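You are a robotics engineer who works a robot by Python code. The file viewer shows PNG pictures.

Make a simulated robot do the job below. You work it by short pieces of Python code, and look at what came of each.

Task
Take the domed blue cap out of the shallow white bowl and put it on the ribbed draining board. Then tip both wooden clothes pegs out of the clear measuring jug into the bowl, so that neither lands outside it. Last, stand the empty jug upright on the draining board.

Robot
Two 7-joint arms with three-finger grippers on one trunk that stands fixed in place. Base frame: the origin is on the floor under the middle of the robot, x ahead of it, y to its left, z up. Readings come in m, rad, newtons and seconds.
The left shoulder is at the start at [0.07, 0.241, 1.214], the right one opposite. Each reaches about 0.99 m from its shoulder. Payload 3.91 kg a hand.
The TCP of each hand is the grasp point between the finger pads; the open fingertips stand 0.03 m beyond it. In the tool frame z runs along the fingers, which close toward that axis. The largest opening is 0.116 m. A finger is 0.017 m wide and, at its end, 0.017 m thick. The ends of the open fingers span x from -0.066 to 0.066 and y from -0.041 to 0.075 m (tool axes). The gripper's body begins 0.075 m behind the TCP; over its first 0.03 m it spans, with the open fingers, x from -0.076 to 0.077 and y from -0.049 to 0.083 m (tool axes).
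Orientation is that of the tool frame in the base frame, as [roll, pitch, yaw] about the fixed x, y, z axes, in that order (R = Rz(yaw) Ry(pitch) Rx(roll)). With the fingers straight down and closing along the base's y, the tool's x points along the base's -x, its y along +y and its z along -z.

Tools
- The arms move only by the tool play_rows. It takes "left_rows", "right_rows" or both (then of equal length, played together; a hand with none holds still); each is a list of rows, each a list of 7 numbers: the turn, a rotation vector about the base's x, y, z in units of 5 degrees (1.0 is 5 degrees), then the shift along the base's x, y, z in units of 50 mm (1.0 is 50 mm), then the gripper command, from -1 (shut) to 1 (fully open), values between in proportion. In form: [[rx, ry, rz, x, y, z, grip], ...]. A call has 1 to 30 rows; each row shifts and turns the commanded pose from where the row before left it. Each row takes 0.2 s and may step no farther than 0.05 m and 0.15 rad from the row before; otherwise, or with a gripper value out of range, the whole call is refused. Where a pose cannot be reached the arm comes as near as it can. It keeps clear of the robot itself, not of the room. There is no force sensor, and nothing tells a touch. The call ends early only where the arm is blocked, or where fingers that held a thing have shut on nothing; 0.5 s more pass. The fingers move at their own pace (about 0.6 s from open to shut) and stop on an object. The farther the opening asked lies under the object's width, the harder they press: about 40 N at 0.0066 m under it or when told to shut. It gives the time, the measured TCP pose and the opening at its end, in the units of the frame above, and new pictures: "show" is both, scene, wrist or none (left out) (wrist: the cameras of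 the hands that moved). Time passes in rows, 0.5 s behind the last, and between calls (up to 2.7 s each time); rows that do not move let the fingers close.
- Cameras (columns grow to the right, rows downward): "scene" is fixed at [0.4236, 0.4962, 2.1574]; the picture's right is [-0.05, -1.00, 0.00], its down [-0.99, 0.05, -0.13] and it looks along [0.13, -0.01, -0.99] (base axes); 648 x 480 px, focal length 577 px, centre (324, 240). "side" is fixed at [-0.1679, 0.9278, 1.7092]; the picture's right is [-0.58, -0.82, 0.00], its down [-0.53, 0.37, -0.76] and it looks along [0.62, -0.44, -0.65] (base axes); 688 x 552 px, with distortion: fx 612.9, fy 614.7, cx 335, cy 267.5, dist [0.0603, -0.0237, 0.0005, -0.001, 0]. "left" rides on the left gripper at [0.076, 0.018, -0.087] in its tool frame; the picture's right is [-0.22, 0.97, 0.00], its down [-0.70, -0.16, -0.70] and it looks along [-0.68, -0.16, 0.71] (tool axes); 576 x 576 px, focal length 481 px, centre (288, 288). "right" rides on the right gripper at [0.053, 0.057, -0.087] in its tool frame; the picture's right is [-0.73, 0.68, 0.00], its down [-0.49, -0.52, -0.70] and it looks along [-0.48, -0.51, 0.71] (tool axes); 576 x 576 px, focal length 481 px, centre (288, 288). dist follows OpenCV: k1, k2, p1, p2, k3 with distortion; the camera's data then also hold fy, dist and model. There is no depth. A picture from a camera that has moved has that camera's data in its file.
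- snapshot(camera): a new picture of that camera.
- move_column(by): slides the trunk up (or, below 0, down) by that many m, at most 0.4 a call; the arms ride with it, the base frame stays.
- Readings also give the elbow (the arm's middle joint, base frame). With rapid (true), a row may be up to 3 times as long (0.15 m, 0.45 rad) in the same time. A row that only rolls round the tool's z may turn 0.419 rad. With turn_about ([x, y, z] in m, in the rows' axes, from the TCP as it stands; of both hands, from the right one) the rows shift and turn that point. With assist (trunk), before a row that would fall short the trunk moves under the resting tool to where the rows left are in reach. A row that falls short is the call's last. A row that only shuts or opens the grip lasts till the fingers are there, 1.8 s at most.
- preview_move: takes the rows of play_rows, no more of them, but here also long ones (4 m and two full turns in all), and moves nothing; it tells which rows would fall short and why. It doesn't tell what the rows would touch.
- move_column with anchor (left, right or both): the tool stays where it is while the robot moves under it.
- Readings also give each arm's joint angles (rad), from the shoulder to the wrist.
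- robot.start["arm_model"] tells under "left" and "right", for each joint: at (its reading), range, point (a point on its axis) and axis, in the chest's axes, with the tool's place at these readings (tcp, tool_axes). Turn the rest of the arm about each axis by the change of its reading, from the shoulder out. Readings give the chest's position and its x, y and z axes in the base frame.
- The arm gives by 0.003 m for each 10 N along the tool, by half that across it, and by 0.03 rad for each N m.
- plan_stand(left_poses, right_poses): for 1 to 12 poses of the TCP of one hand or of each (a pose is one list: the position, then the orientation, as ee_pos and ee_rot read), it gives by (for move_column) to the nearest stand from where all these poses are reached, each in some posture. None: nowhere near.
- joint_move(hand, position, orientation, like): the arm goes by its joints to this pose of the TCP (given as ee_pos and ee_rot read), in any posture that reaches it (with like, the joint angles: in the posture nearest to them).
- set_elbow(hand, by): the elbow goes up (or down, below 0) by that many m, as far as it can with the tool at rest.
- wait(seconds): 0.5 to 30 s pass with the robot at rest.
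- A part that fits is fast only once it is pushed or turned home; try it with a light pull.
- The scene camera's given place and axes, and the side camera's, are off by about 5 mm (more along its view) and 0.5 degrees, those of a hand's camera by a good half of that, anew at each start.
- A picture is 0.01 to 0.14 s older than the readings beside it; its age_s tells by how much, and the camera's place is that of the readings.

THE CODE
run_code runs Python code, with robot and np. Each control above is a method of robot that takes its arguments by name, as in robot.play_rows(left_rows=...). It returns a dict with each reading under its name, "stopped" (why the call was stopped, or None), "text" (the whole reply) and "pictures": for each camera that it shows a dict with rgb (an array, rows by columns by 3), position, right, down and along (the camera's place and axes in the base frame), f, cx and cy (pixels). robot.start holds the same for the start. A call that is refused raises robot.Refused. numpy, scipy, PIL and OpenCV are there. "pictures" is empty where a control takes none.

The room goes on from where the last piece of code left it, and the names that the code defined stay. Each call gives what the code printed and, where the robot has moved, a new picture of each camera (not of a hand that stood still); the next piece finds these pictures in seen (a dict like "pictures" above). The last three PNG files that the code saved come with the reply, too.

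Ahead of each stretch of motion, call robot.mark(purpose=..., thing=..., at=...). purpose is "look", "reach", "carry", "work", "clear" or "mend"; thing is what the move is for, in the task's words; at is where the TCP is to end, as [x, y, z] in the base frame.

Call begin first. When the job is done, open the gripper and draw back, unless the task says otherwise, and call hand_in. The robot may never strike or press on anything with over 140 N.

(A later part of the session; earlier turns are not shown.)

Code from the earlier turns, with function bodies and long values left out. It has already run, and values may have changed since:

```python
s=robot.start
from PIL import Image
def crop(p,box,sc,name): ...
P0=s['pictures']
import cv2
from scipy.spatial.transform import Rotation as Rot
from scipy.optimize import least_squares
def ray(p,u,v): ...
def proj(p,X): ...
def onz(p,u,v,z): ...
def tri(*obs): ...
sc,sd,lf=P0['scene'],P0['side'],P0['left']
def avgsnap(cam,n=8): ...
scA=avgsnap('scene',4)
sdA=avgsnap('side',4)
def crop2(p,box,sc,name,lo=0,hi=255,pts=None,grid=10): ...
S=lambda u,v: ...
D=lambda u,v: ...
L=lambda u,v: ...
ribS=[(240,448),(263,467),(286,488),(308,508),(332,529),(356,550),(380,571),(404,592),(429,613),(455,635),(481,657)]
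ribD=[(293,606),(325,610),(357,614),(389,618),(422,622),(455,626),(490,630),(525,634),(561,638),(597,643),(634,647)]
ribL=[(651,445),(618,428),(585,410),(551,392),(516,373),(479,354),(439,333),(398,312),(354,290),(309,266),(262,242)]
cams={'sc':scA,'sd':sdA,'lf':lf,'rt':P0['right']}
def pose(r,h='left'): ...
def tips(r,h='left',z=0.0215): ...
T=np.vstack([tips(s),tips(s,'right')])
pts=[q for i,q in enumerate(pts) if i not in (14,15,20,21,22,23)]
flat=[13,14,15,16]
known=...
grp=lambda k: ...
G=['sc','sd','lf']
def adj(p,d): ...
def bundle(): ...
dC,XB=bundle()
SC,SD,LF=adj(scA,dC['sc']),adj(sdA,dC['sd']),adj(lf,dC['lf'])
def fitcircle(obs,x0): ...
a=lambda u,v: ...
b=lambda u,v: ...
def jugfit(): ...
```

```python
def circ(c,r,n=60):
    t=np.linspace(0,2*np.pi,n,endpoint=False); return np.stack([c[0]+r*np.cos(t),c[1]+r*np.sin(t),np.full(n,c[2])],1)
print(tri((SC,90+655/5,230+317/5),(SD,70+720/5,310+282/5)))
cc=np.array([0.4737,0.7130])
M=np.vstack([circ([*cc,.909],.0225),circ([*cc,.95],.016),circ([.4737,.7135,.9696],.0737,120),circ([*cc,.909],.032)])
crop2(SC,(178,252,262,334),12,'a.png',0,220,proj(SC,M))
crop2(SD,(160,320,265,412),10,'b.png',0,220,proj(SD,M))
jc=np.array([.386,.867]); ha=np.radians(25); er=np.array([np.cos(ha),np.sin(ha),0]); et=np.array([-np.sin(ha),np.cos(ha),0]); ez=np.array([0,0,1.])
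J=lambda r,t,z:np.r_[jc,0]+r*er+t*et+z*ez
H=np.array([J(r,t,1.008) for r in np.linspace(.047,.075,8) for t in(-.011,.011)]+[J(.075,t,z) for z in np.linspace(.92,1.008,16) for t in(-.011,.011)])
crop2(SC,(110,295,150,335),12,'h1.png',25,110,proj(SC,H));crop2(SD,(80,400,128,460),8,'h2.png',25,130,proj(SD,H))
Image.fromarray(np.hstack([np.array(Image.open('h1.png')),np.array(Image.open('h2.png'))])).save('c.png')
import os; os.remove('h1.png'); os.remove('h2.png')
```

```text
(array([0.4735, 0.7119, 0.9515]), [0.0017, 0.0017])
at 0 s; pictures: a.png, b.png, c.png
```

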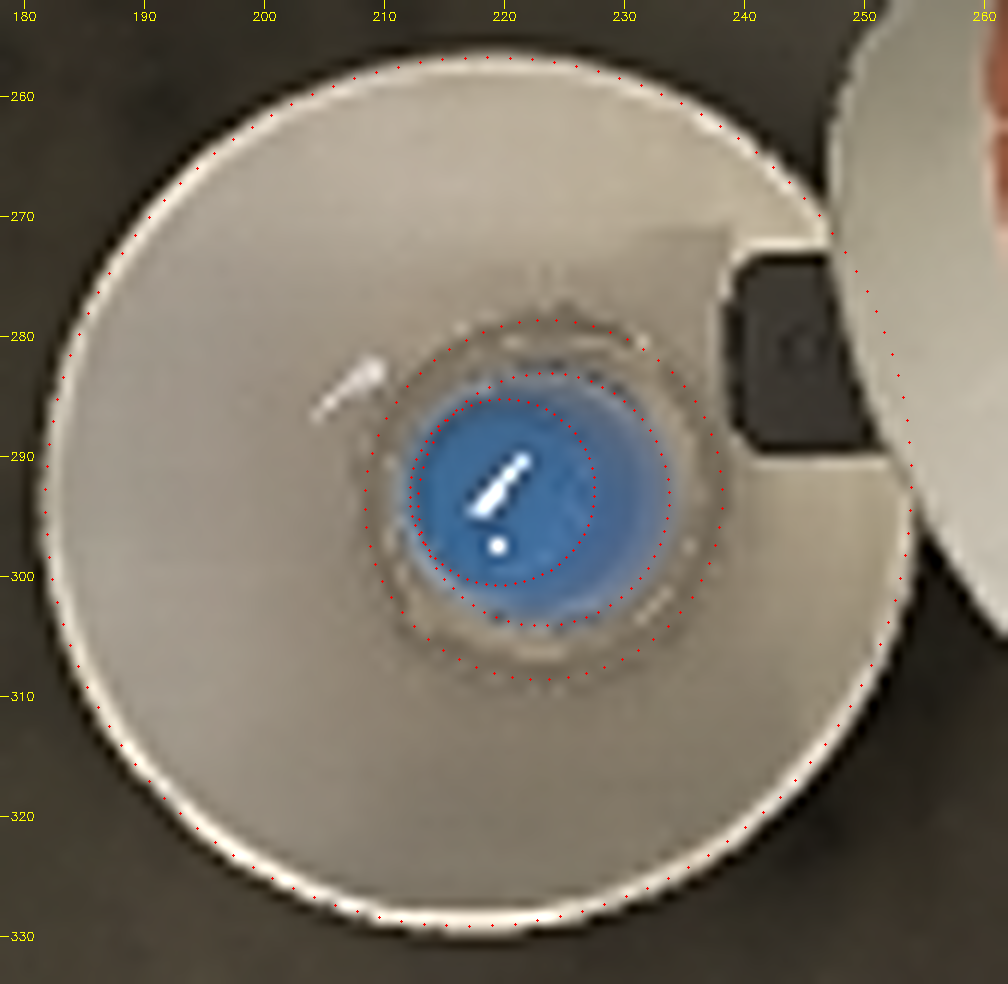

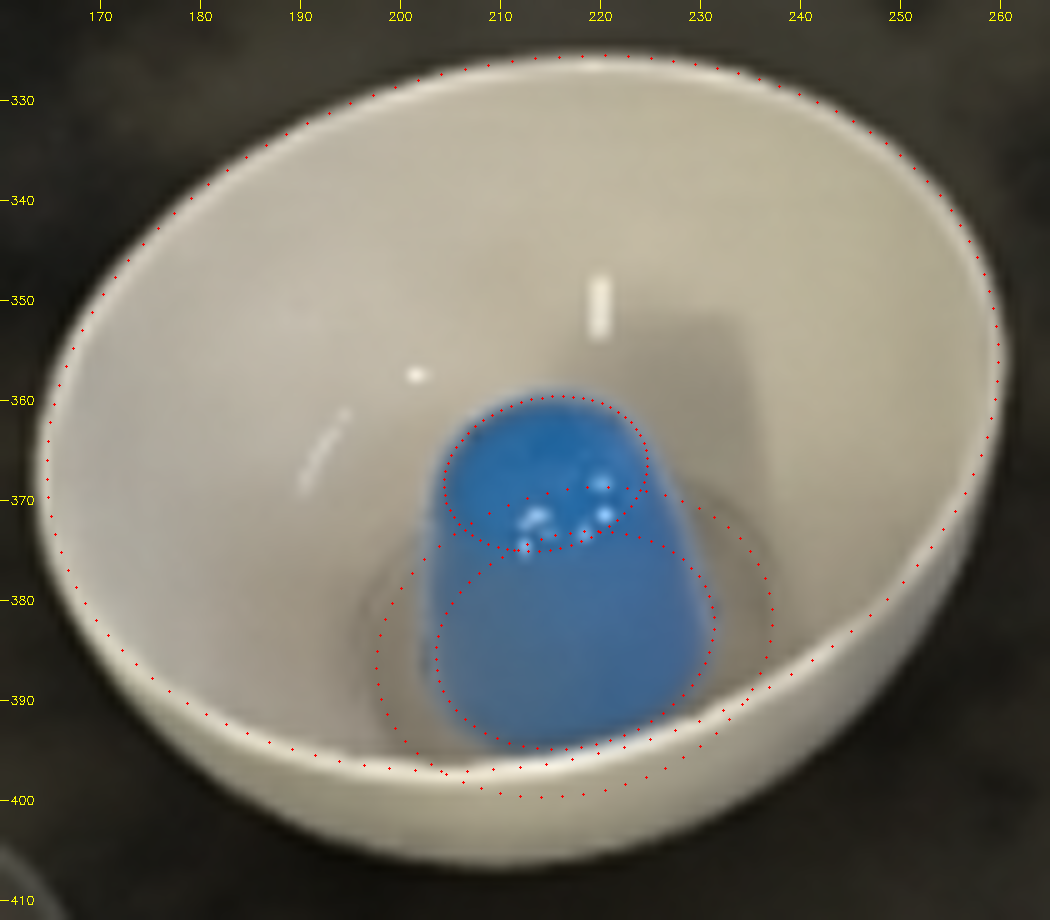

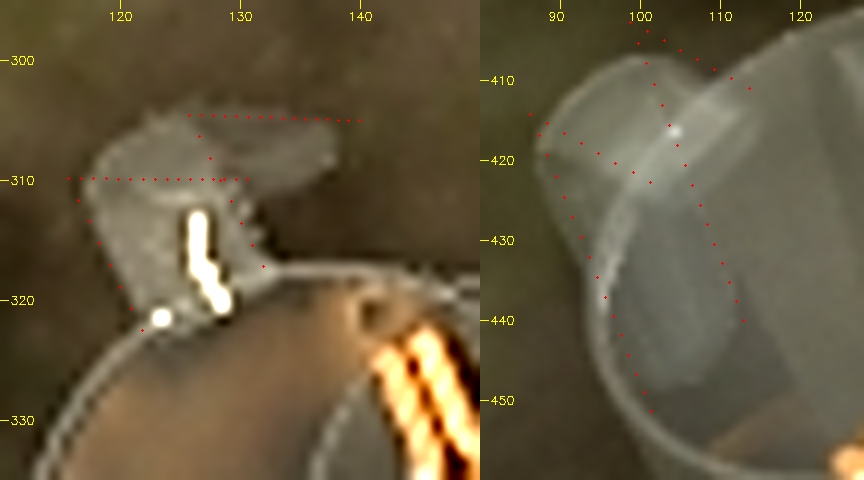

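```python
AM=s['arm_model']['left']; q0=np.array(AM['at']); RG=np.array(AM['range'])
CH=(np.array(s['chest position']),np.array(s['chest axes']).T)
def fk(q,ch=CH):
    R=np.eye(3);t=np.zeros(3);P=[]
    for i in range(7):
        pt=np.array(AM['point'][i]);ax=np.array(AM['axis'][i]);ax/=np.linalg.norm(ax)
        P.append(R@pt+t)
        Ri=Rot.from_rotvec(ax*(q[i]-q0[i])).as_matrix()
        t=t+R@(pt-Ri@pt);R=R@Ri
    p=R@np.array(AM['tcp'])+t; Rt=R@np.array(AM['tool_axes']).T
    return ch[0]+ch[1]@p,ch[1]@Rt,np.array([ch[0]+ch[1]@x for x in P])
print(fk(q0)[:2])
def ik(p,R,qi,w=0.01,ch=CH):
    def res(q):
        pp,RR,_=fk(q,ch); return np.r_[(pp-p)*3,Rot.from_matrix(RR@R.T).as_rotvec(),w*(q-qi)]
    o=least_squares(res,np.clip(qi,RG[:,0]+.031,RG[:,1]-.031),bounds=(RG[:,0]+.03,RG[:,1]-.03)); return o.x,np.linalg.norm(o.fun[:6])
Rv=lambda ax,deg:Rot.from_rotvec(np.array(ax,float)*np.radians(deg)).as_matrix()
def tool(az,inc,roll=0):
    # fingers point toward azimuth az, inc below the level; roll 0: tool x on top
    z=np.array([np.cos(np.radians(az))*np.cos(np.radians(inc)),np.sin(np.radians(az))*np.cos(np.radians(inc)),-np.sin(np.radians(inc))])
    y=np.array([np.sin(np.radians(az)),-np.cos(np.radians(az)),0]); x=np.cross(y,z)
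    return np.stack([x,y,z],1)@Rv([0,0,1],roll)
def down(yaw): return Rv([0,0,1],yaw)@np.diag([-1.,1,-1])
def follow(poses,q,verbose=True):
    for name,p,R in poses:
        pa,Ra,_=fk(q); rv=Rot.from_matrix(R@Ra.T).as_rotvec(); n=int(max(np.linalg.norm(rv)/.2,np.linalg.norm(p-pa)/.06))+1; em=0
        for i in range(1,n+1):
            q,e=ik(pa+(p-pa)*i/n,Rot.from_rotvec(rv*i/n).as_matrix()@Ra,q); em=max(em,e)
        P=fk(q)[2]
        if verbose: print(name,'turn %.0f'%np.degrees(np.linalg.norm(rv)),q.round(2),'err %.3f'%em,'elbow',P[3].round(2),'wrist',P[5].round(2))
    return q
bc=np.array([.4737,.7135])
for roll in (0,60,120):
    print('ROLL',roll)
    Rg=tool(115,40,roll); pg=J(.072,0,.972); lip=J(-.0566,0,1.0147)
    ps=[('cap',np.array([.474,.7137,.954]),down(60)),('board',np.array([.70,.33,.94]),down(0)),('up',np.array([.62,.5,1.1]),tool(115,70,roll)),('grasp',pg,Rg),('lift',pg+[0,0,.1],Rg)]
    for g in (60,100,135):
        Rt=Rv(-et,g); ps.append(('pour%d'%g,np.r_[bc,1.0 if g>70 else 1.04]+Rt@(pg-lip),Rt@Rg))
    follow(ps,q0)
# gripper geometry
p_,R_=pose(s)
M=np.array([p_+R_@np.array([r*np.cos(a),r*np.sin(a),z]) for a in np.radians([90,330]) for r in(.0665,.083) for z in (-.055,-.075,-.095,-.115,-.135)]+[p_+R_@np.array([.076,.018,-.087])])
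crop2(SD,(230,20,390,200),6,'a.png',0,200,proj(SD,M))
```

```text
(array([0.4676, 0.529 , 1.2686]), array([[-1.    , -0.0011,  0.0029],
       [-0.0011,  1.    ,  0.0003],
       [-0.0029,  0.0003, -1.    ]]))
ROLL 0
cap turn 60 [ 2.2   0.41 -0.87  1.4   0.91 -1.09  0.1 ] err 0.000 elbow [0.35 0.41 1.39] wrist [0.47 0.71 1.18]
board turn 60 [ 2.12 -0.13 -0.4   1.33  0.81 -1.06 -0.16] err 0.000 elbow [0.4  0.2  1.38] wrist [0.7  0.33 1.17]
up turn 68 [ 2.41 -0.   -0.48  1.42  0.31 -1.26 -1.13] err 0.000 elbow [0.34 0.26 1.47] wrist [0.65 0.43 1.31]
grasp turn 30 [ 1.9   0.45 -0.85  1.1  -0.1  -0.76 -1.36] err 0.000 elbow [0.38 0.43 1.3 ] wrist [0.52 0.74 1.12]
lift turn 0 [ 2.1   0.42 -0.92  1.14 -0.1  -0.86 -1.43] err 0.000 elbow [0.36 0.42 1.36] wrist [0.52 0.74 1.22]
pour60 turn 60 [ 1.89 -0.23 -1.2   1.71  0.19 -0.   -0.89] err 0.000 elbow [0.42 0.19 1.32] wrist [0.52 0.55 1.2 ]
pour100 turn 40 [ 1.66 -0.37 -1.22  2.01  0.82  0.62 -0.98] err 0.000 elbow [0.43 0.14 1.24] wrist [0.44 0.51 1.11]
pour135 turn 35 [ 1.54 -0.36 -1.09  2.03  1.25  1.09 -0.91] err 0.000 elbow [0.43 0.14 1.19] wrist [0.4  0.49 1.02]
ROLL 60
cap turn 60 [ 2.2   0.41 -0.87  1.4   0.91 -1.09  0.1 ] err 0.000 elbow [0.35 0.41 1.39] wrist [0.47 0.71 1.18]
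board turn 60 [ 2.12 -0.13 -0.4   1.33  0.81 -1.06 -0.16] err 0.000 elbow [0.4  0.2  1.38] wrist [0.7  0.33 1.17]
up turn 126 [ 2.48  0.18 -0.27  1.42  0.01 -1.31 -1.96] err 0.000 elbow [0.32 0.31 1.48] wrist [0.65 0.43 1.31]
grasp turn 30 [ 2.03  0.57 -0.66  1.1  -0.5  -0.85 -2.17] err 0.000 elbow [0.35 0.46 1.32] wrist [0.52 0.74 1.12]
lift turn 0 [ 2.24  0.54 -0.73  1.14 -0.49 -0.96 -2.25] err 0.000 elbow [0.33 0.45 1.39] wrist [0.52 0.74 1.22]
pour60 turn 60 [ 1.89 -0.23 -1.2   1.71 -0.27 -0.   -1.48] err 0.000 elbow [0.42 0.19 1.32] wrist [0.52 0.55 1.2 ]
pour100 turn 40 [ 1.66 -0.37 -1.22  2.01  0.82  0.62 -2.03] err 0.001 elbow [0.43 0.14 1.24] wrist [0.44 0.51 1.11]
pour135 turn 35 [ 1.54 -0.36 -1.09  2.04  1.25  1.09 -1.96] err 0.000 elbow [0.43 0.14 1.19] wrist [0.4  0.49 1.02]
ROLL 120
cap turn 60 [ 2.2   0.41 -0.87  1.4   0.91 -1.09  0.1 ] err 0.000 elbow [0.35 0.41 1.39] wrist [0.47 0.71 1.18]
board turn 60 [ 2.12 -0.13 -0.4   1.33  0.81 -1.06 -0.16] err 0.000 elbow [0.4  0.2  1.38] wrist [0.7  0.33 1.17]
up turn 175 [ 2.12 -0.32 -1.01  1.42  1.05 -1.42  2.68] err 0.000 elbow [0.39 0.15 1.39] wrist [0.65 0.43 1.31]
grasp turn 30 [ 1.59  0.29 -1.27  1.1   0.84 -0.82  2.36] err 0.000 elbow [0.42 0.38 1.21] wrist [0.52 0.74 1.12]
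lift turn 0 [ 1.76  0.27 -1.35  1.14  0.82 -0.91  2.29] err 0.000 elbow [0.41 0.37 1.27] wrist [0.52 0.74 1.22]
pour60 turn 60 [ 1.89 -0.23 -1.2   1.71  1.13 -0.    2.36] err 0.000 elbow [0.42 0.19 1.32] wrist [0.52 0.55 1.2 ]
pour100 turn 40 [ 1.93 -0.24 -0.96  2.01  0.75  0.9   2.88] err 0.000 elbow [0.42 0.18 1.33] wrist [0.44 0.51 1.11]
pour135 turn 35 [ 1.94 -0.05 -0.71  2.03  0.74  1.69  2.97] err 0.000 elbow [0.43 0.25 1.32] wrist [0.4  0.49 1.02]
at 0 s; pictures: a.png
```

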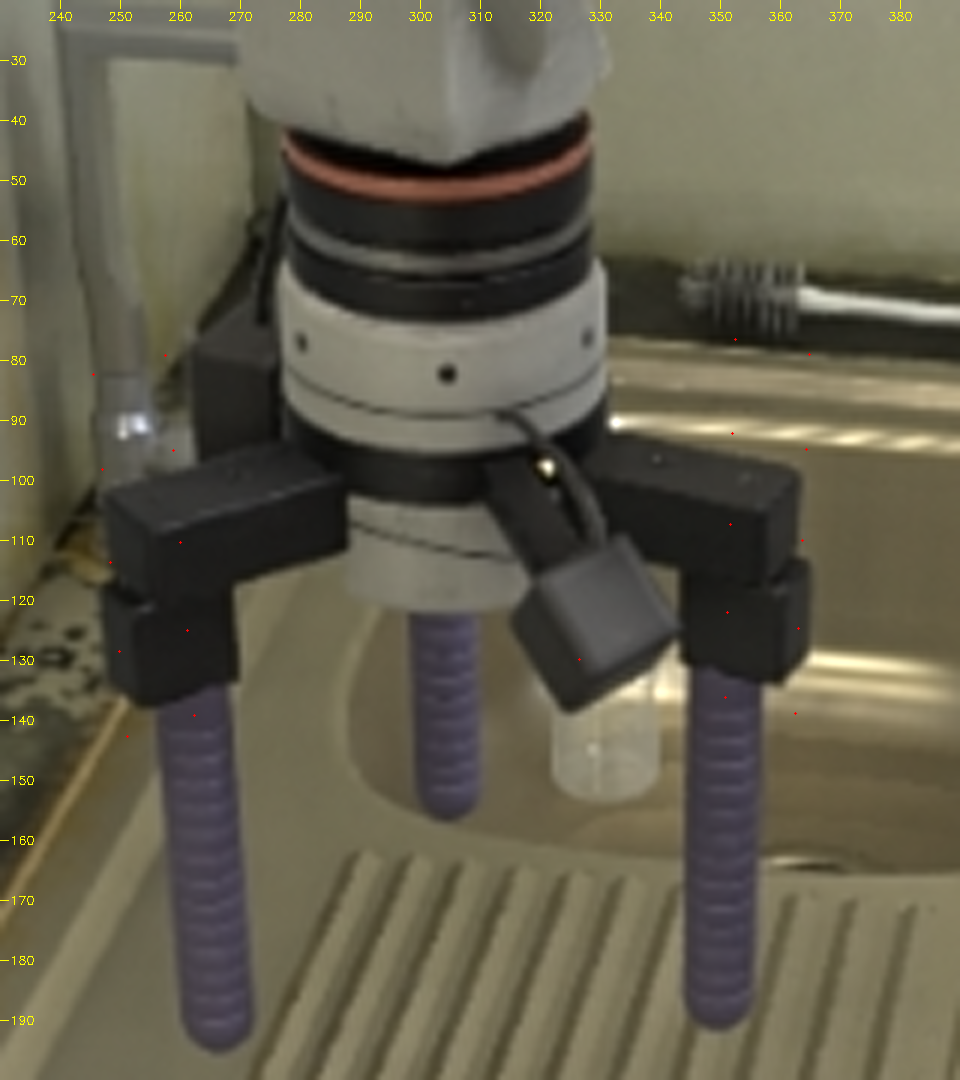

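```python
from scipy.interpolate import BSpline
from scipy.spatial.transform import Slerp
gw=lambda w:float(np.clip(2*w/0.116-1,-1,1))
cur={'p':np.array(s['left_ee_pos']),'R':pose(s)[1],'w':0.116}; last=s
def bez(P,t):
    P=[np.array(x,float) for x in P]
    while len(P)>1: P=[a*(1-t)+b*t for a,b in zip(P,P[1:])]
    return P[0]
def ease(n,a=0.25,b=0.25):
    t=(np.arange(n)+.5)/n; v=np.minimum(1,np.minimum(t/max(a,1e-6),(1-t)/max(b,1e-6))); return np.cumsum(v)/v.sum()
def slerp(Ra,Rb,t): return Rot.from_rotvec(Rot.from_matrix(Rb@Ra.T).as_rotvec()*t).as_matrix()@Ra
def seg(ctrl,R,w,n,st=None,rs=(0,1),ws=(0,1),a=.25,b=.25):
    p0,R0,w0=st if st is not None else (cur['p'],cur['R'],cur['w'])
    f=lambda t,r:float(np.clip((t-r[0])/(r[1]-r[0]),0,1))
    return [(bez([p0]+list(ctrl),t),slerp(R0,R,f(t,rs)),w0+(w-w0)*f(t,ws)) for t in ease(n,a,b)]
def torows(path,check=True):
    p,R=cur['p'],cur['R']; rows=[]
    for pp,RR,w in path:
        rv=Rot.from_matrix(RR@R.T).as_rotvec(); d=pp-p
        if check: assert np.linalg.norm(rv)<=.15 and np.linalg.norm(d)<=.05,(len(rows),np.linalg.norm(rv),np.linalg.norm(d))
        rows.append([*map(float,np.degrees(rv)/5),*map(float,d/.05),gw(w)]); p,R=pp,RR
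    return rows
def play(path):
    global last
    r=robot.play_rows(left_rows=torows(path)); last=r
    cur.update(p=path[-1][0],R=path[-1][1],w=path[-1][2])
    p,R=pose(r)
    print('stopped',r['stopped'],'t',r['time'],'pos',p,'err',p-cur['p'],'roterr',np.degrees(Rot.from_matrix(R@cur['R'].T).as_rotvec()).round(2),'grip',r['left_grip_width'])
    print('q',r['left_joint angles'],'elbow',r['left_elbow'],'chest',r['chest position'])
    return r
cap=np.array([.474,.7137])
path=seg([[.474,.7137,1.17],[*cap,1.02]],down(0),.060,11)
print(robot.preview_move(left_rows=torows(path))['text'])
robot.mark(purpose='reach',thing='domed blue cap',at=[.474,.7137,.953])
r=play(path)
```

```text
every row is in reach
stopped None t 3.4 pos [0.4722 0.7128 1.0213] err [-0.0018 -0.0009  0.0013] roterr [0.09 0.11 0.09] grip 0.0605
q [2.431, 0.435, -0.831, 1.428, 0.635, -1.129, -0.766] elbow [0.2973, 0.4176, 1.445] chest [0.0038, 0.0017, 1.214]
at 3 s; pictures: scene, left, side
```

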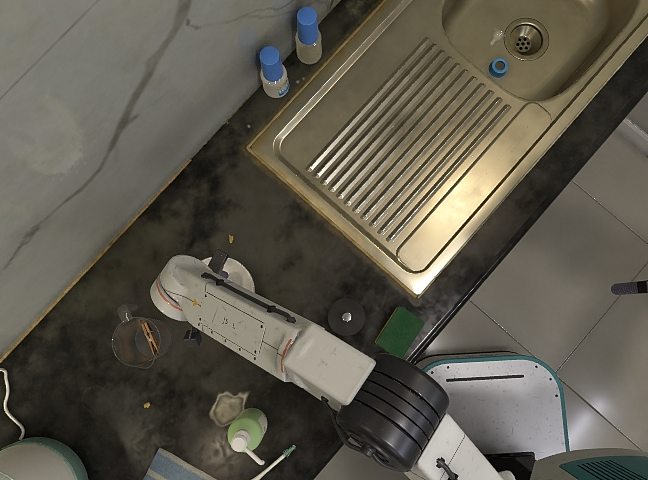

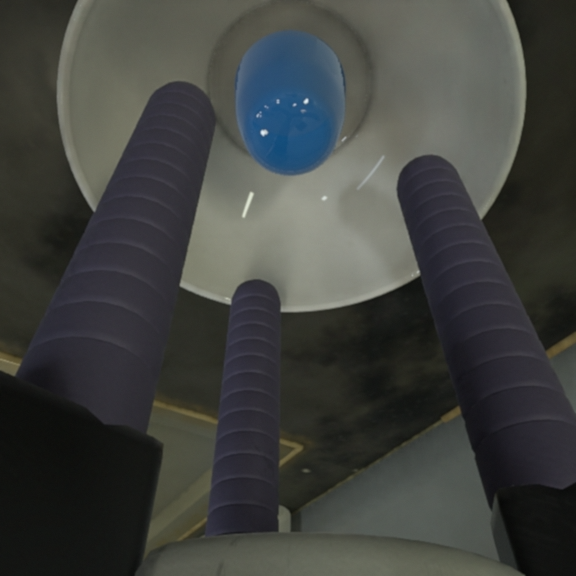

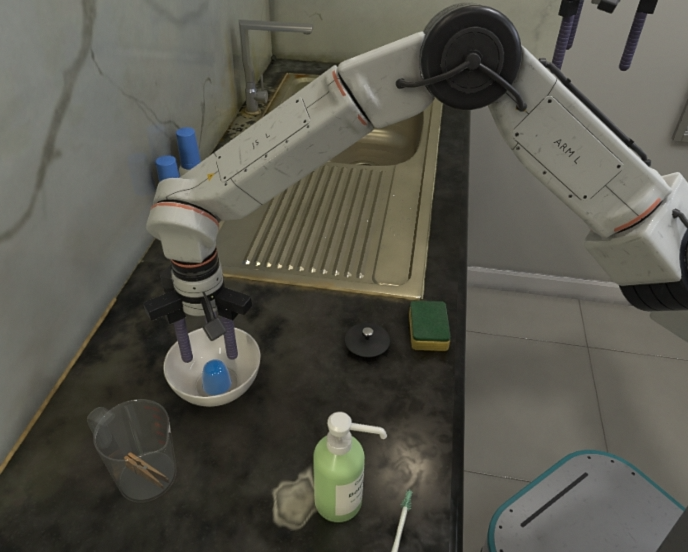

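```python
P1=dict(seen); r1=last
LF1=adj(P1['left'],dC['lf'])
print(P1['left']['position'])
M=np.vstack([circ([*cap,.908],.023),circ([*cap,.95],.016),circ([.4737,.7135,.9696],.0737,120),circ([*cap,.909],.032),tips(r1),XB[[11,13]]])
crop2(LF1,(0,0,576,576),2,'a.png',0,200,proj(LF1,M),grid=50)
crop2(P1['side'],(135,270,275,412),7,'b.png',0,220,proj(SD,M))
```

```text
[0.3963 0.7309 1.1095]
at 3 s; pictures: a.png, b.png
```

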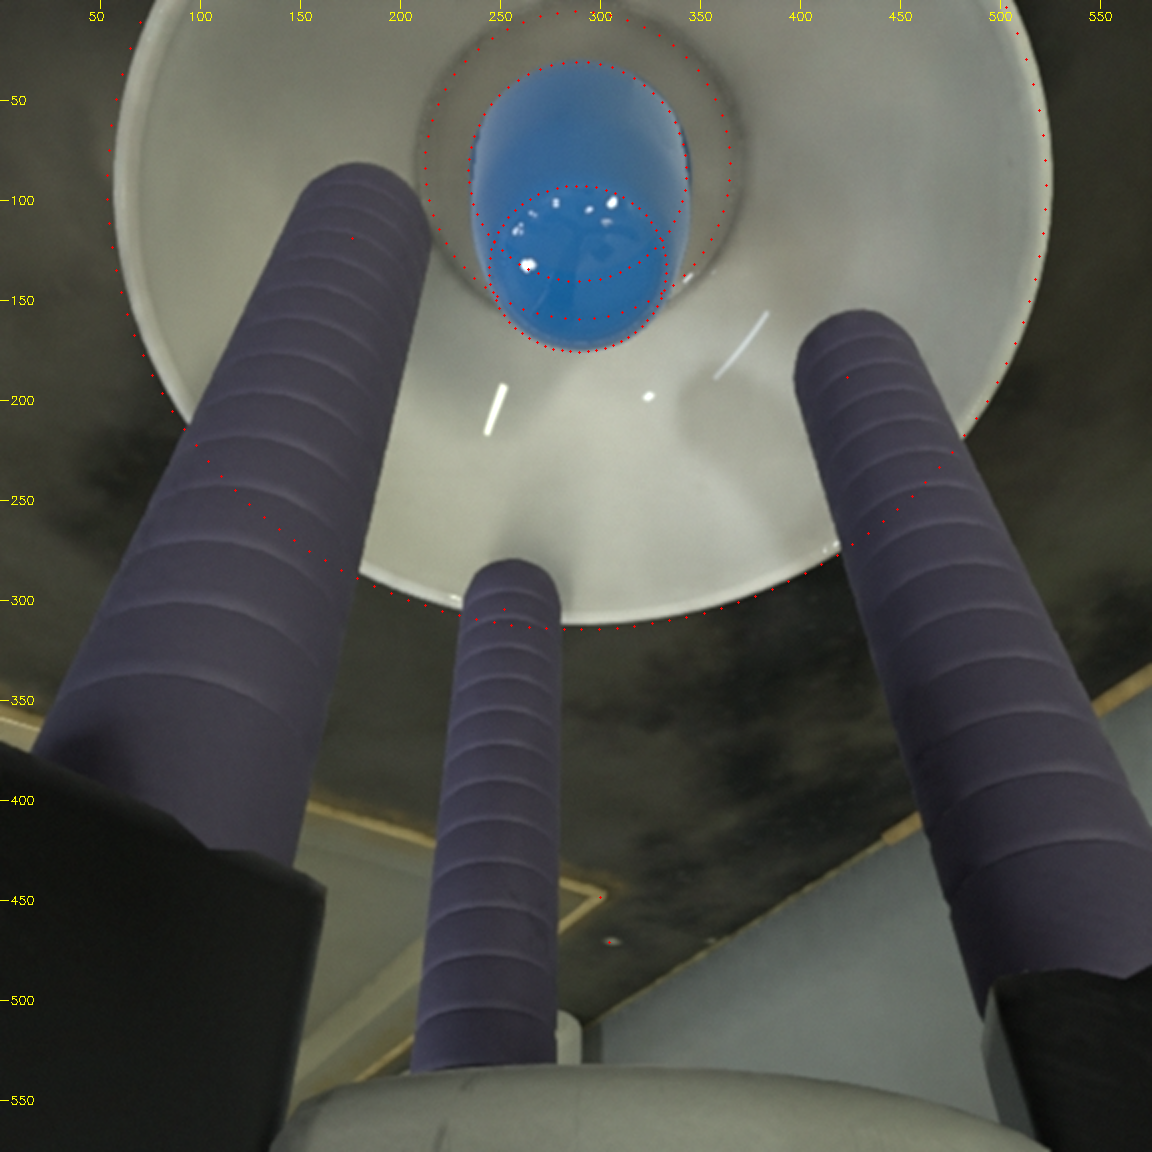

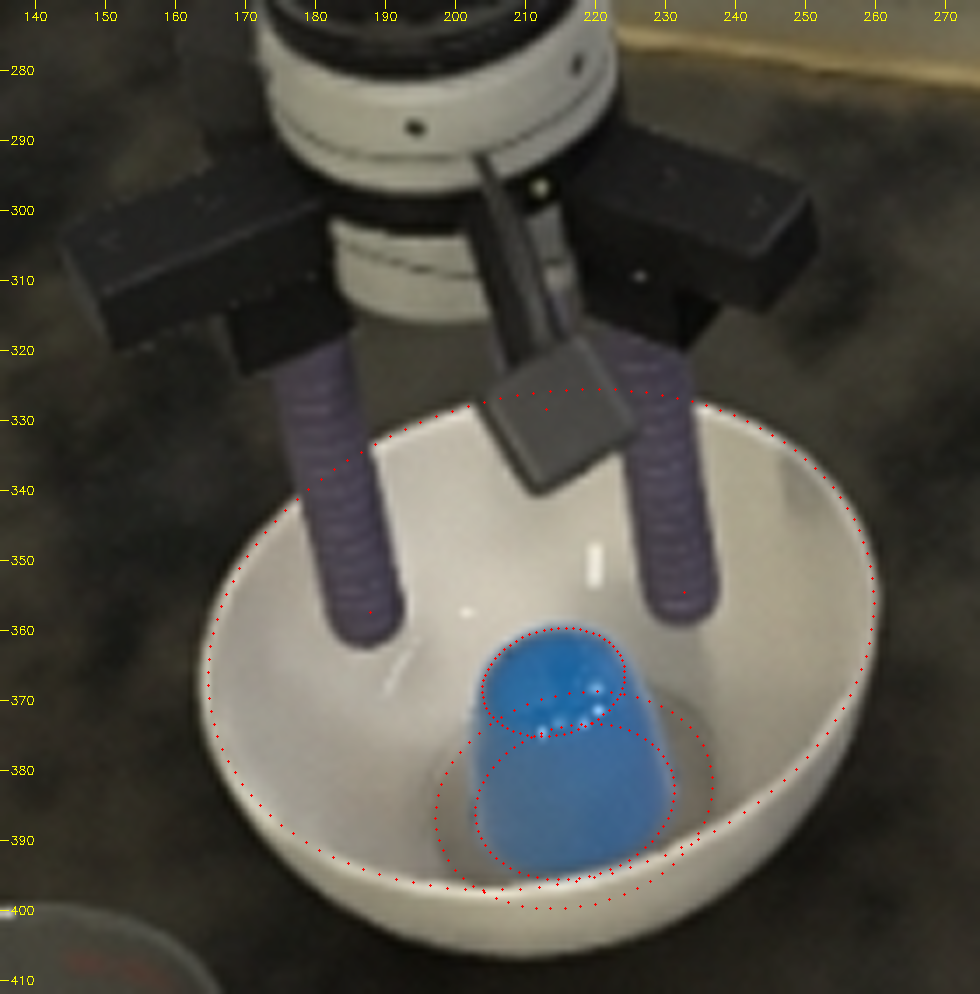

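```python
path=seg([[.4745,.7142,.951]],down(0),.056,5,ws=(0,.5),a=.3,b=.4)
path+=[(path[-1][0],path[-1][1],.056),(path[-1][0],path[-1][1],.038)]
r=play(path)
```

```text
stopped None t 5.4 pos [0.4719 0.7131 0.9516] err [-0.0026 -0.0011  0.0006] roterr [-0.32  0.11  0.21] grip 0.0412
q [2.335, 0.504, -0.759, 1.424, 0.614, -0.998, -0.82] elbow [0.3126, 0.4393, 1.4116] chest [0.0038, 0.0017, 1.214]
at 5 s; pictures: scene, left, side
```

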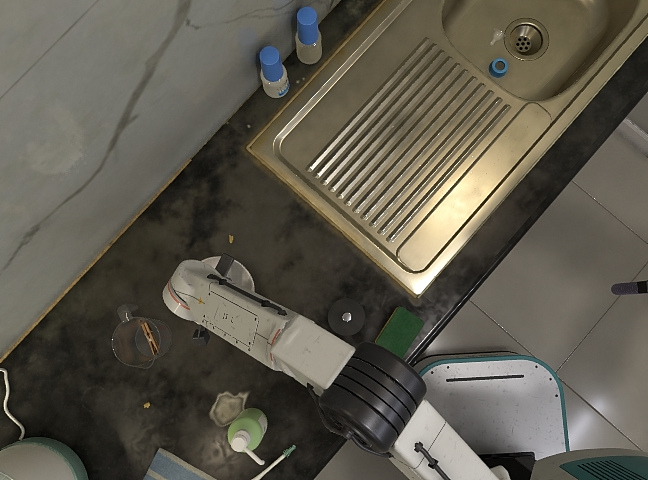

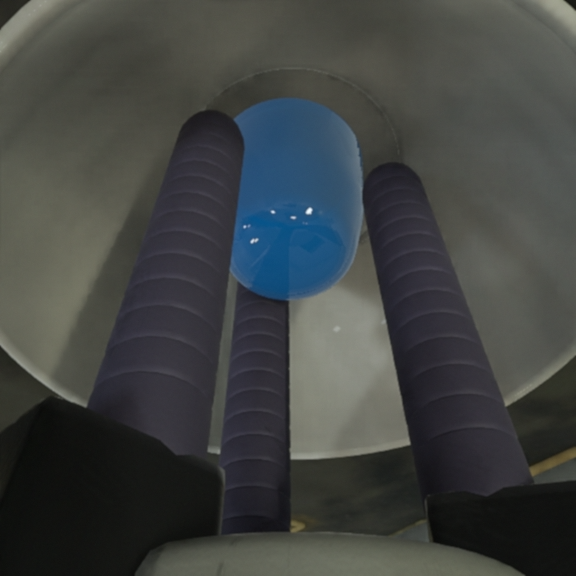

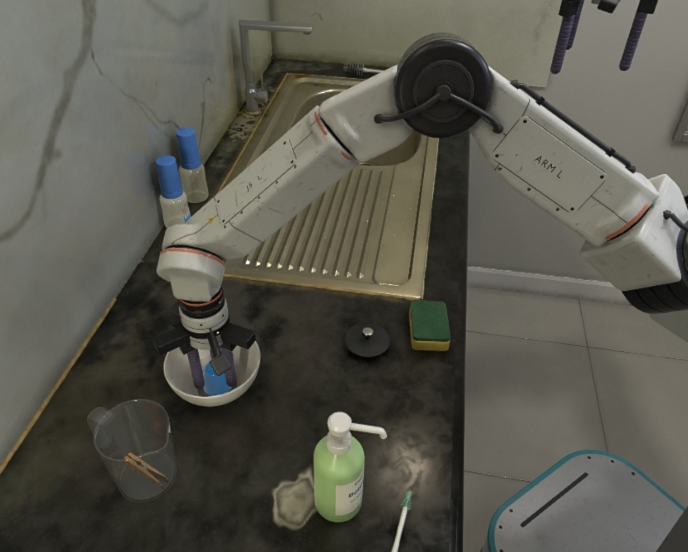

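```python
P2=dict(seen); r2=last
f0=onz(SC,*S(594,58),.892); f10=onz(SC,*S(835,260),.892); print(f0-XB[0],f10-XB[10])
ud=(f0-XB[0]+f10-XB[10]); ud[2]=0; ud/=np.linalg.norm(ud); print(ud)
capT=(XB[2]+XB[3])/2+ud*.06; print(capT)
def spline(ctrl,n,a=.25,b=.25,k=3):
    ctrl=np.array(ctrl,float); m=len(ctrl); k=min(k,m-1)
    B=BSpline(np.r_[[0]*k,np.linspace(0,1,m-k+1),[1]*k],ctrl,k); X=B(np.linspace(0,1,400))
    l=np.r_[0,np.cumsum(np.linalg.norm(np.diff(X,axis=0),axis=1))]; t=ease(n,a,b)
    return np.stack([np.interp(t*l[-1],l,X[:,i]) for i in range(3)],1),t
def sseg(ctrl,R,w,n,st=None,rs=(0,1),ws=(0,1),a=.25,b=.25,k=2):
    p0,R0,w0=st if st is not None else (cur['p'],cur['R'],cur['w'])
    f=lambda t,r:float(np.clip((t-r[0])/(r[1]-r[0]),0,1))
    X,T_=spline([p0]+list(ctrl),n,a,b,k)
    return [(x,slerp(R0,R,f(t,rs)),w0+(w-w0)*f(t,ws)) for x,t in zip(X,T_)]
path=sseg([[*cur['p'][:2],1.01],[.49,.697,1.06],[.60,.57,1.06],[*capT[:2],1.04],[*capT[:2],.965]],down(-45),.038,17,rs=(.15,.95),a=.2,b=.25)
for p_,_,_ in path: print(p_,round(np.linalg.norm(p_[:2]-bc),3))
print(robot.preview_move(left_rows=torows(path))['text'])
robot.mark(purpose='carry',thing='domed blue cap',at=[*map(float,capT[:2]),.937])
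r=play(path)
```

```text
[ 0.2901 -0.2869  0.0005] [ 0.2879 -0.2867  0.0007]
[ 0.7098 -0.7044  0.    ]
[0.7429 0.4308 0.8914]
[0.4745 0.7142 0.9568] 0.001
[0.4748 0.7138 0.9741] 0.001
[0.4766 0.7119 1.0028] 0.003
[0.4844 0.7032 1.0399] 0.015
[0.5075 0.6767 1.0557] 0.05
[0.5331 0.6473 1.0597] 0.089
[0.5589 0.6177 1.0598] 0.128
[0.5852 0.5886 1.0588] 0.167
[0.6121 0.5601 1.0568] 0.207
[0.6395 0.5321 1.0541] 0.246
[0.6672 0.5045 1.0506] 0.285
[0.695  0.4775 1.0443] 0.323
[0.7206 0.4526 1.0285] 0.359
[0.7361 0.4374 1.005 ] 0.381
[0.7417 0.432  0.9834] 0.389
[0.7428 0.4309 0.9696] 0.39
[0.7429 0.4308 0.965 ] 0.39
every row is in reach
stopped None t 9.3 pos [0.7392 0.4288 0.9671] err [-0.0037 -0.002   0.0021] roterr [-0.15  0.06 -0.01] grip 0.0412
q [2.07, 0.122, -0.335, 1.047, 0.616, -1.232, -0.853] elbow [0.4072, 0.2976, 1.3643] chest [0.0048, 0.0007, 1.2132]
at 9 s; pictures: scene, left, side
```

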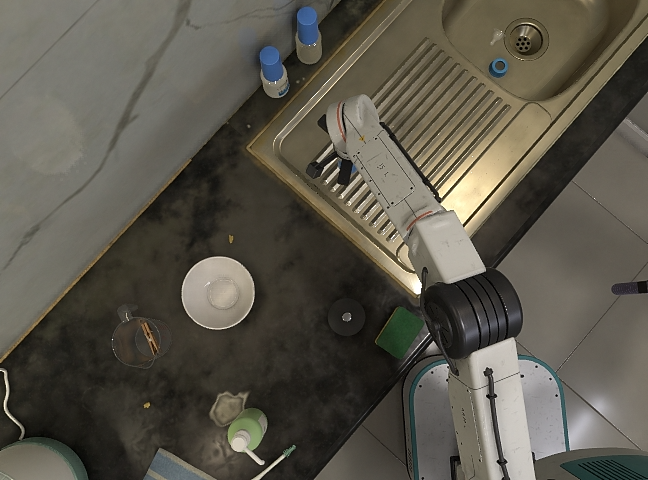

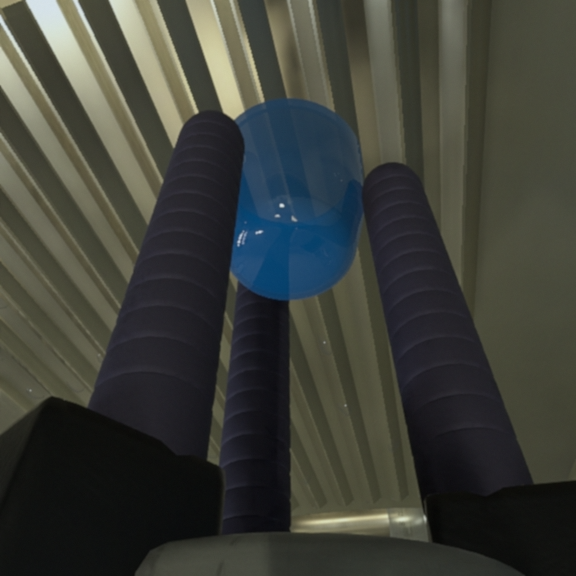

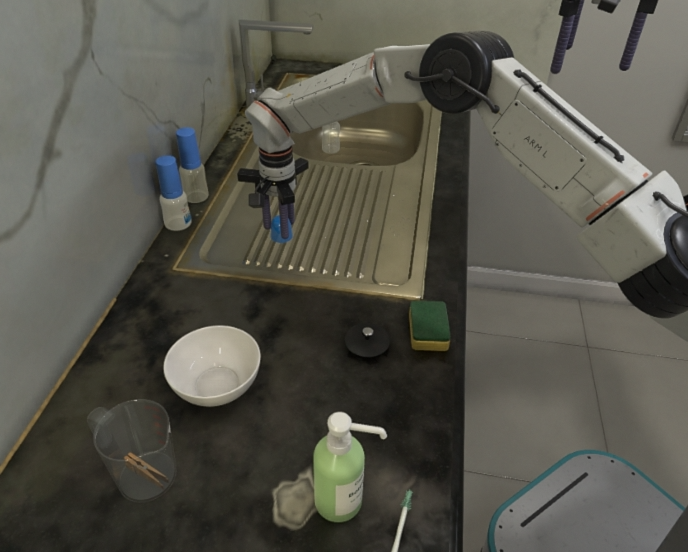

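```python
P3=dict(seen); r3=last; LF3=adj(P3['left'],dC['lf'])
print(P3['left']['position'], pose(r3)[0]+pose(r3)[1]@np.array([.076,.018,-.087]))
M=np.array([np.r_[XB[i,:2],.8925]+ud*t for i in range(11) for t in np.arange(0,.41,.01)])
crop2(LF3,(0,0,576,576),2,'a.png',0,200,proj(LF3,M),grid=50)
crop2(LF,(20,100,350,400),3,'b.png',0,200,proj(LF,M),grid=50)
crop2(P3['side'],(225,130,335,285),7,'c.png',0,170)
```

```text
[0.6983 0.4944 1.0544] [0.6983 0.4955 1.054 ]
at 9 s; pictures: a.png, b.png, c.png
```

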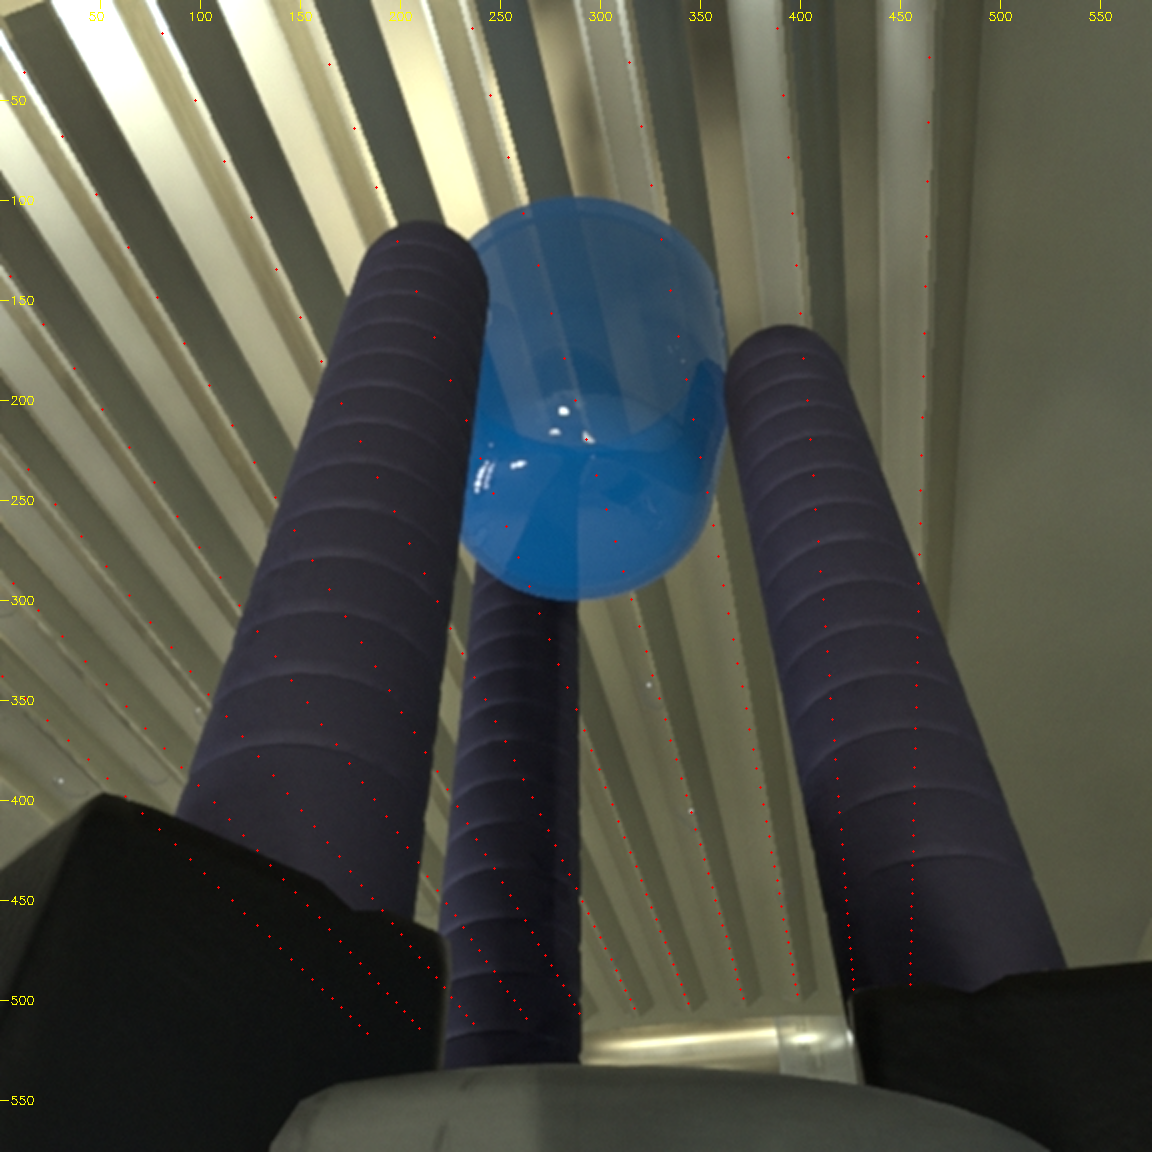

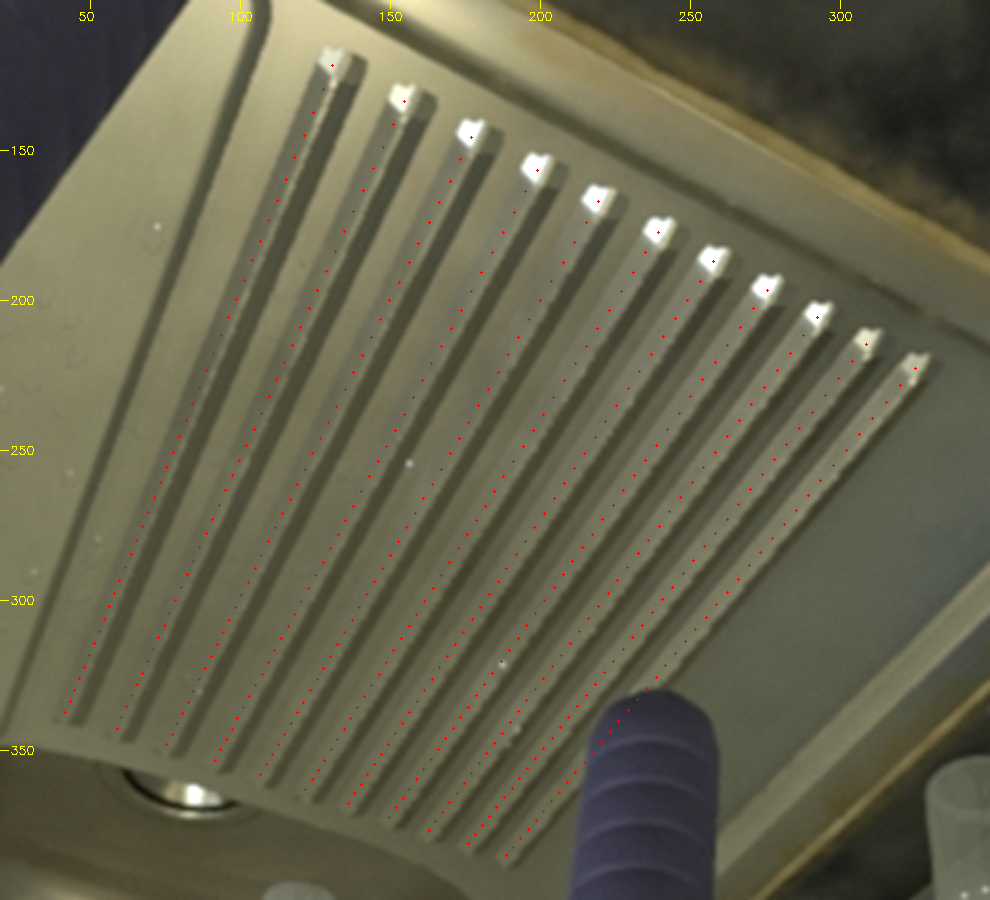

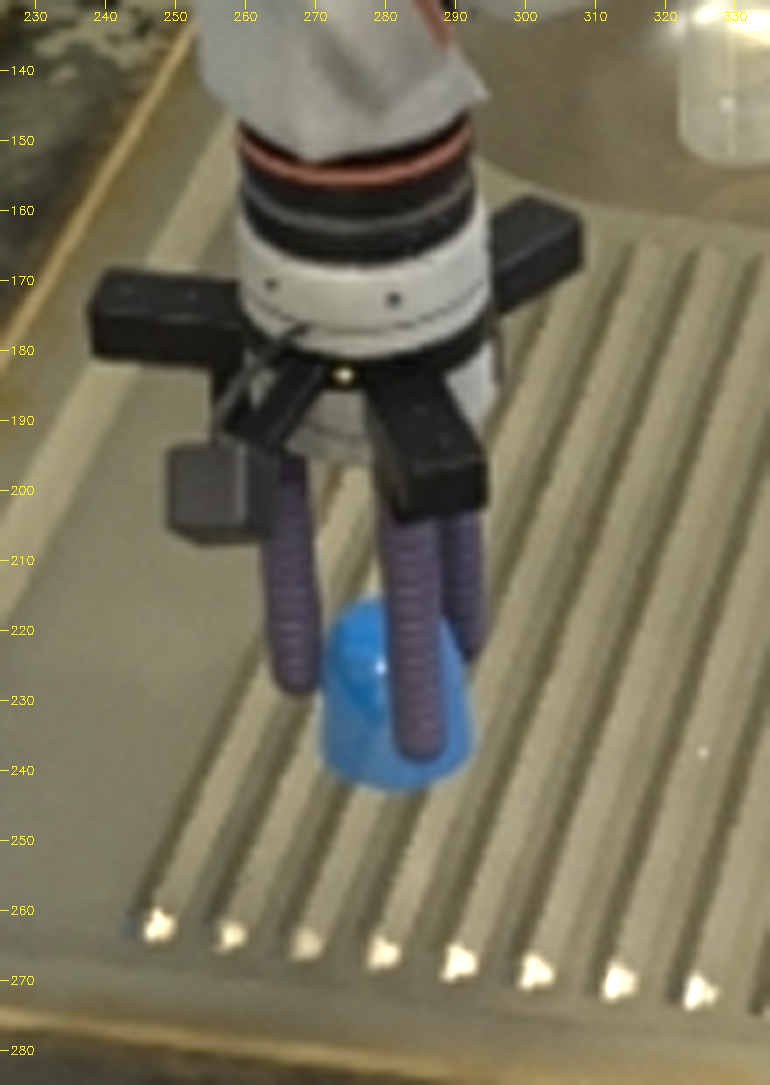

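```python
p_,R_=pose(r3)
for d in(.040,.0436,.047): print(d,proj(LF3,p_+circ([0,0,d],.023)@R_.T).min(0),proj(LF3,p_+circ([0,0,d],.023)@R_.T).max(0))
print(tri((LF3,345.5,405.5),(SC,*S(489,320))),tri((LF3,30.5,390.5),(LF,156.3,254.5),(SD,325.4,237.4)))
path=seg([[capT[0]+.003,capT[1]+.0015,.9345]],down(-45),.038,5,a=.2,b=.6)
r=play(path)
```

```text
0.04 [212.6356 104.5689] [361.9049 235.8529]
0.0436 [213.9093  99.0865] [360.6241 229.4152]
0.047 [215.0728  94.096 ] [359.454  223.5135]
(array([0.8248, 0.3305, 0.9269]), [0.0084, 0.0084]) (array([0.6906, 0.3408, 0.9496]), [0.019, 0.0119, 0.0305])
stopped None t 10.7 pos [0.7453 0.4293 0.9405] err [-0.0006 -0.003   0.006 ] roterr [-0.15  0.06 -0.01] grip 0.0412
q [2.007, 0.134, -0.321, 0.998, 0.609, -1.211, -0.855] elbow [0.4148, 0.2992, 1.3428] chest [0.0032, 0.0001, 1.2147]
at 11 s; pictures: scene, left, side
```

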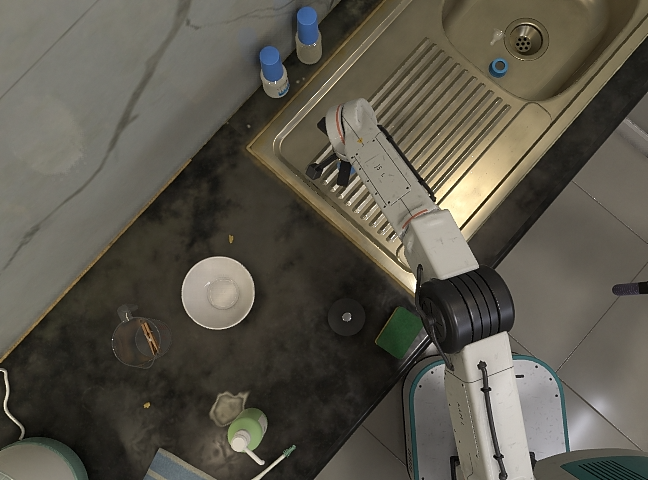

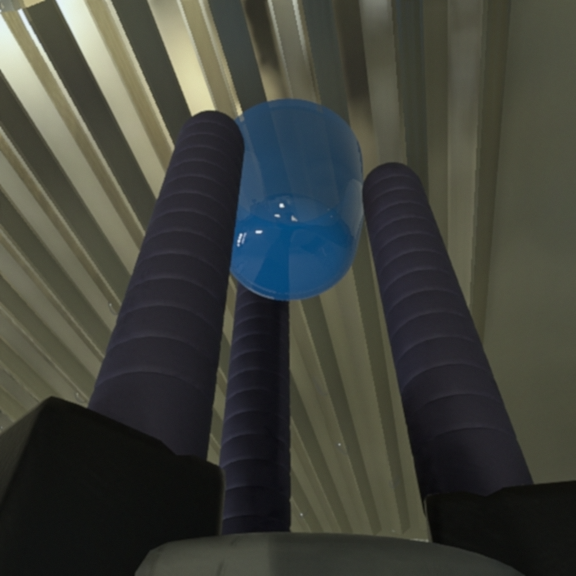

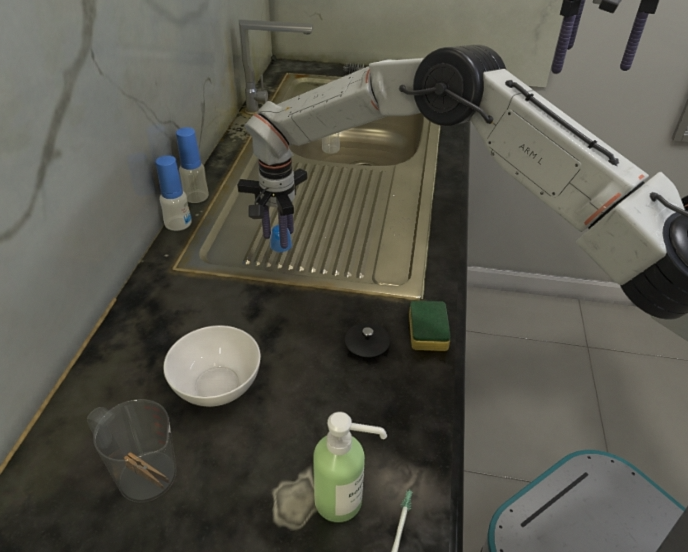

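```python
P4=dict(seen); r4=last; LF4=adj(P4['left'],dC['lf'])
print(P4['left']['position'], pose(r4)[0]+pose(r4)[1]@np.array([.076,.018,-.087]))
print(r4['text'])
vd=np.array([-ud[1],ud[0],0])
def ortho(p,z,ur=(-.02,.08),vr=(-.1,.08),res=.0002):
    U,V=np.meshgrid(np.arange(*ur,res),np.arange(*vr,res),indexing='ij')
    X=np.r_[(XB[2,:2]+XB[3,:2])/2,z]+U[...,None]*ud+V[...,None]*vd
    uv=(proj(p,X.reshape(-1,3))-.5).reshape(*U.shape,2).astype(np.float32)
    return cv2.remap(np.asarray(p['rgb']).astype(np.uint8),uv[...,0],uv[...,1],cv2.INTER_CUBIC)
Image.fromarray(np.vstack([ortho(p,.893,ur=(-.015,.045)) for p in(LF3,LF4,LF,SC)])).save('a.png')
crop2(LF4,(0,0,576,200),2,'b.png',0,200,grid=50)
```

```text
[0.7035 0.4948 1.026 ] [0.7044 0.496  1.0274]
time: 10.7
left_ee_pos: [0.7453, 0.4293, 0.9405]
left_ee_rot: [-3.139, 0.001, 2.356]
left_grip_width: 0.0412
left_joint angles: [2.007, 0.134, -0.321, 0.998, 0.609, -1.211, -0.855]
left_elbow: [0.4148, 0.2992, 1.3428]
right_ee_pos: [0.4337, -0.0002, 1.3229]
right_ee_rot: [-3.141, -0.001, -3.14]
right_grip_width: 0.116
right_joint angles: [2.562, 0.398, 1.292, 1.716, 1.826, 1.981, -2.588]
right_elbow: [0.2715, -0.3566, 1.5049]
left joints allow a turn about the tool's z of: [2.793, -4.014]
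trunk travel left (down, up): [-0.751, 0.089]
chest position: [0.0032, 0.0001, 1.2147]
chest axes: [[1.0, 0.0, -0.003], [0.0, 1.0, -0.0001], [0.003, 0.0001, 1.0]]
at 11 s; pictures: a.png, b.png
```

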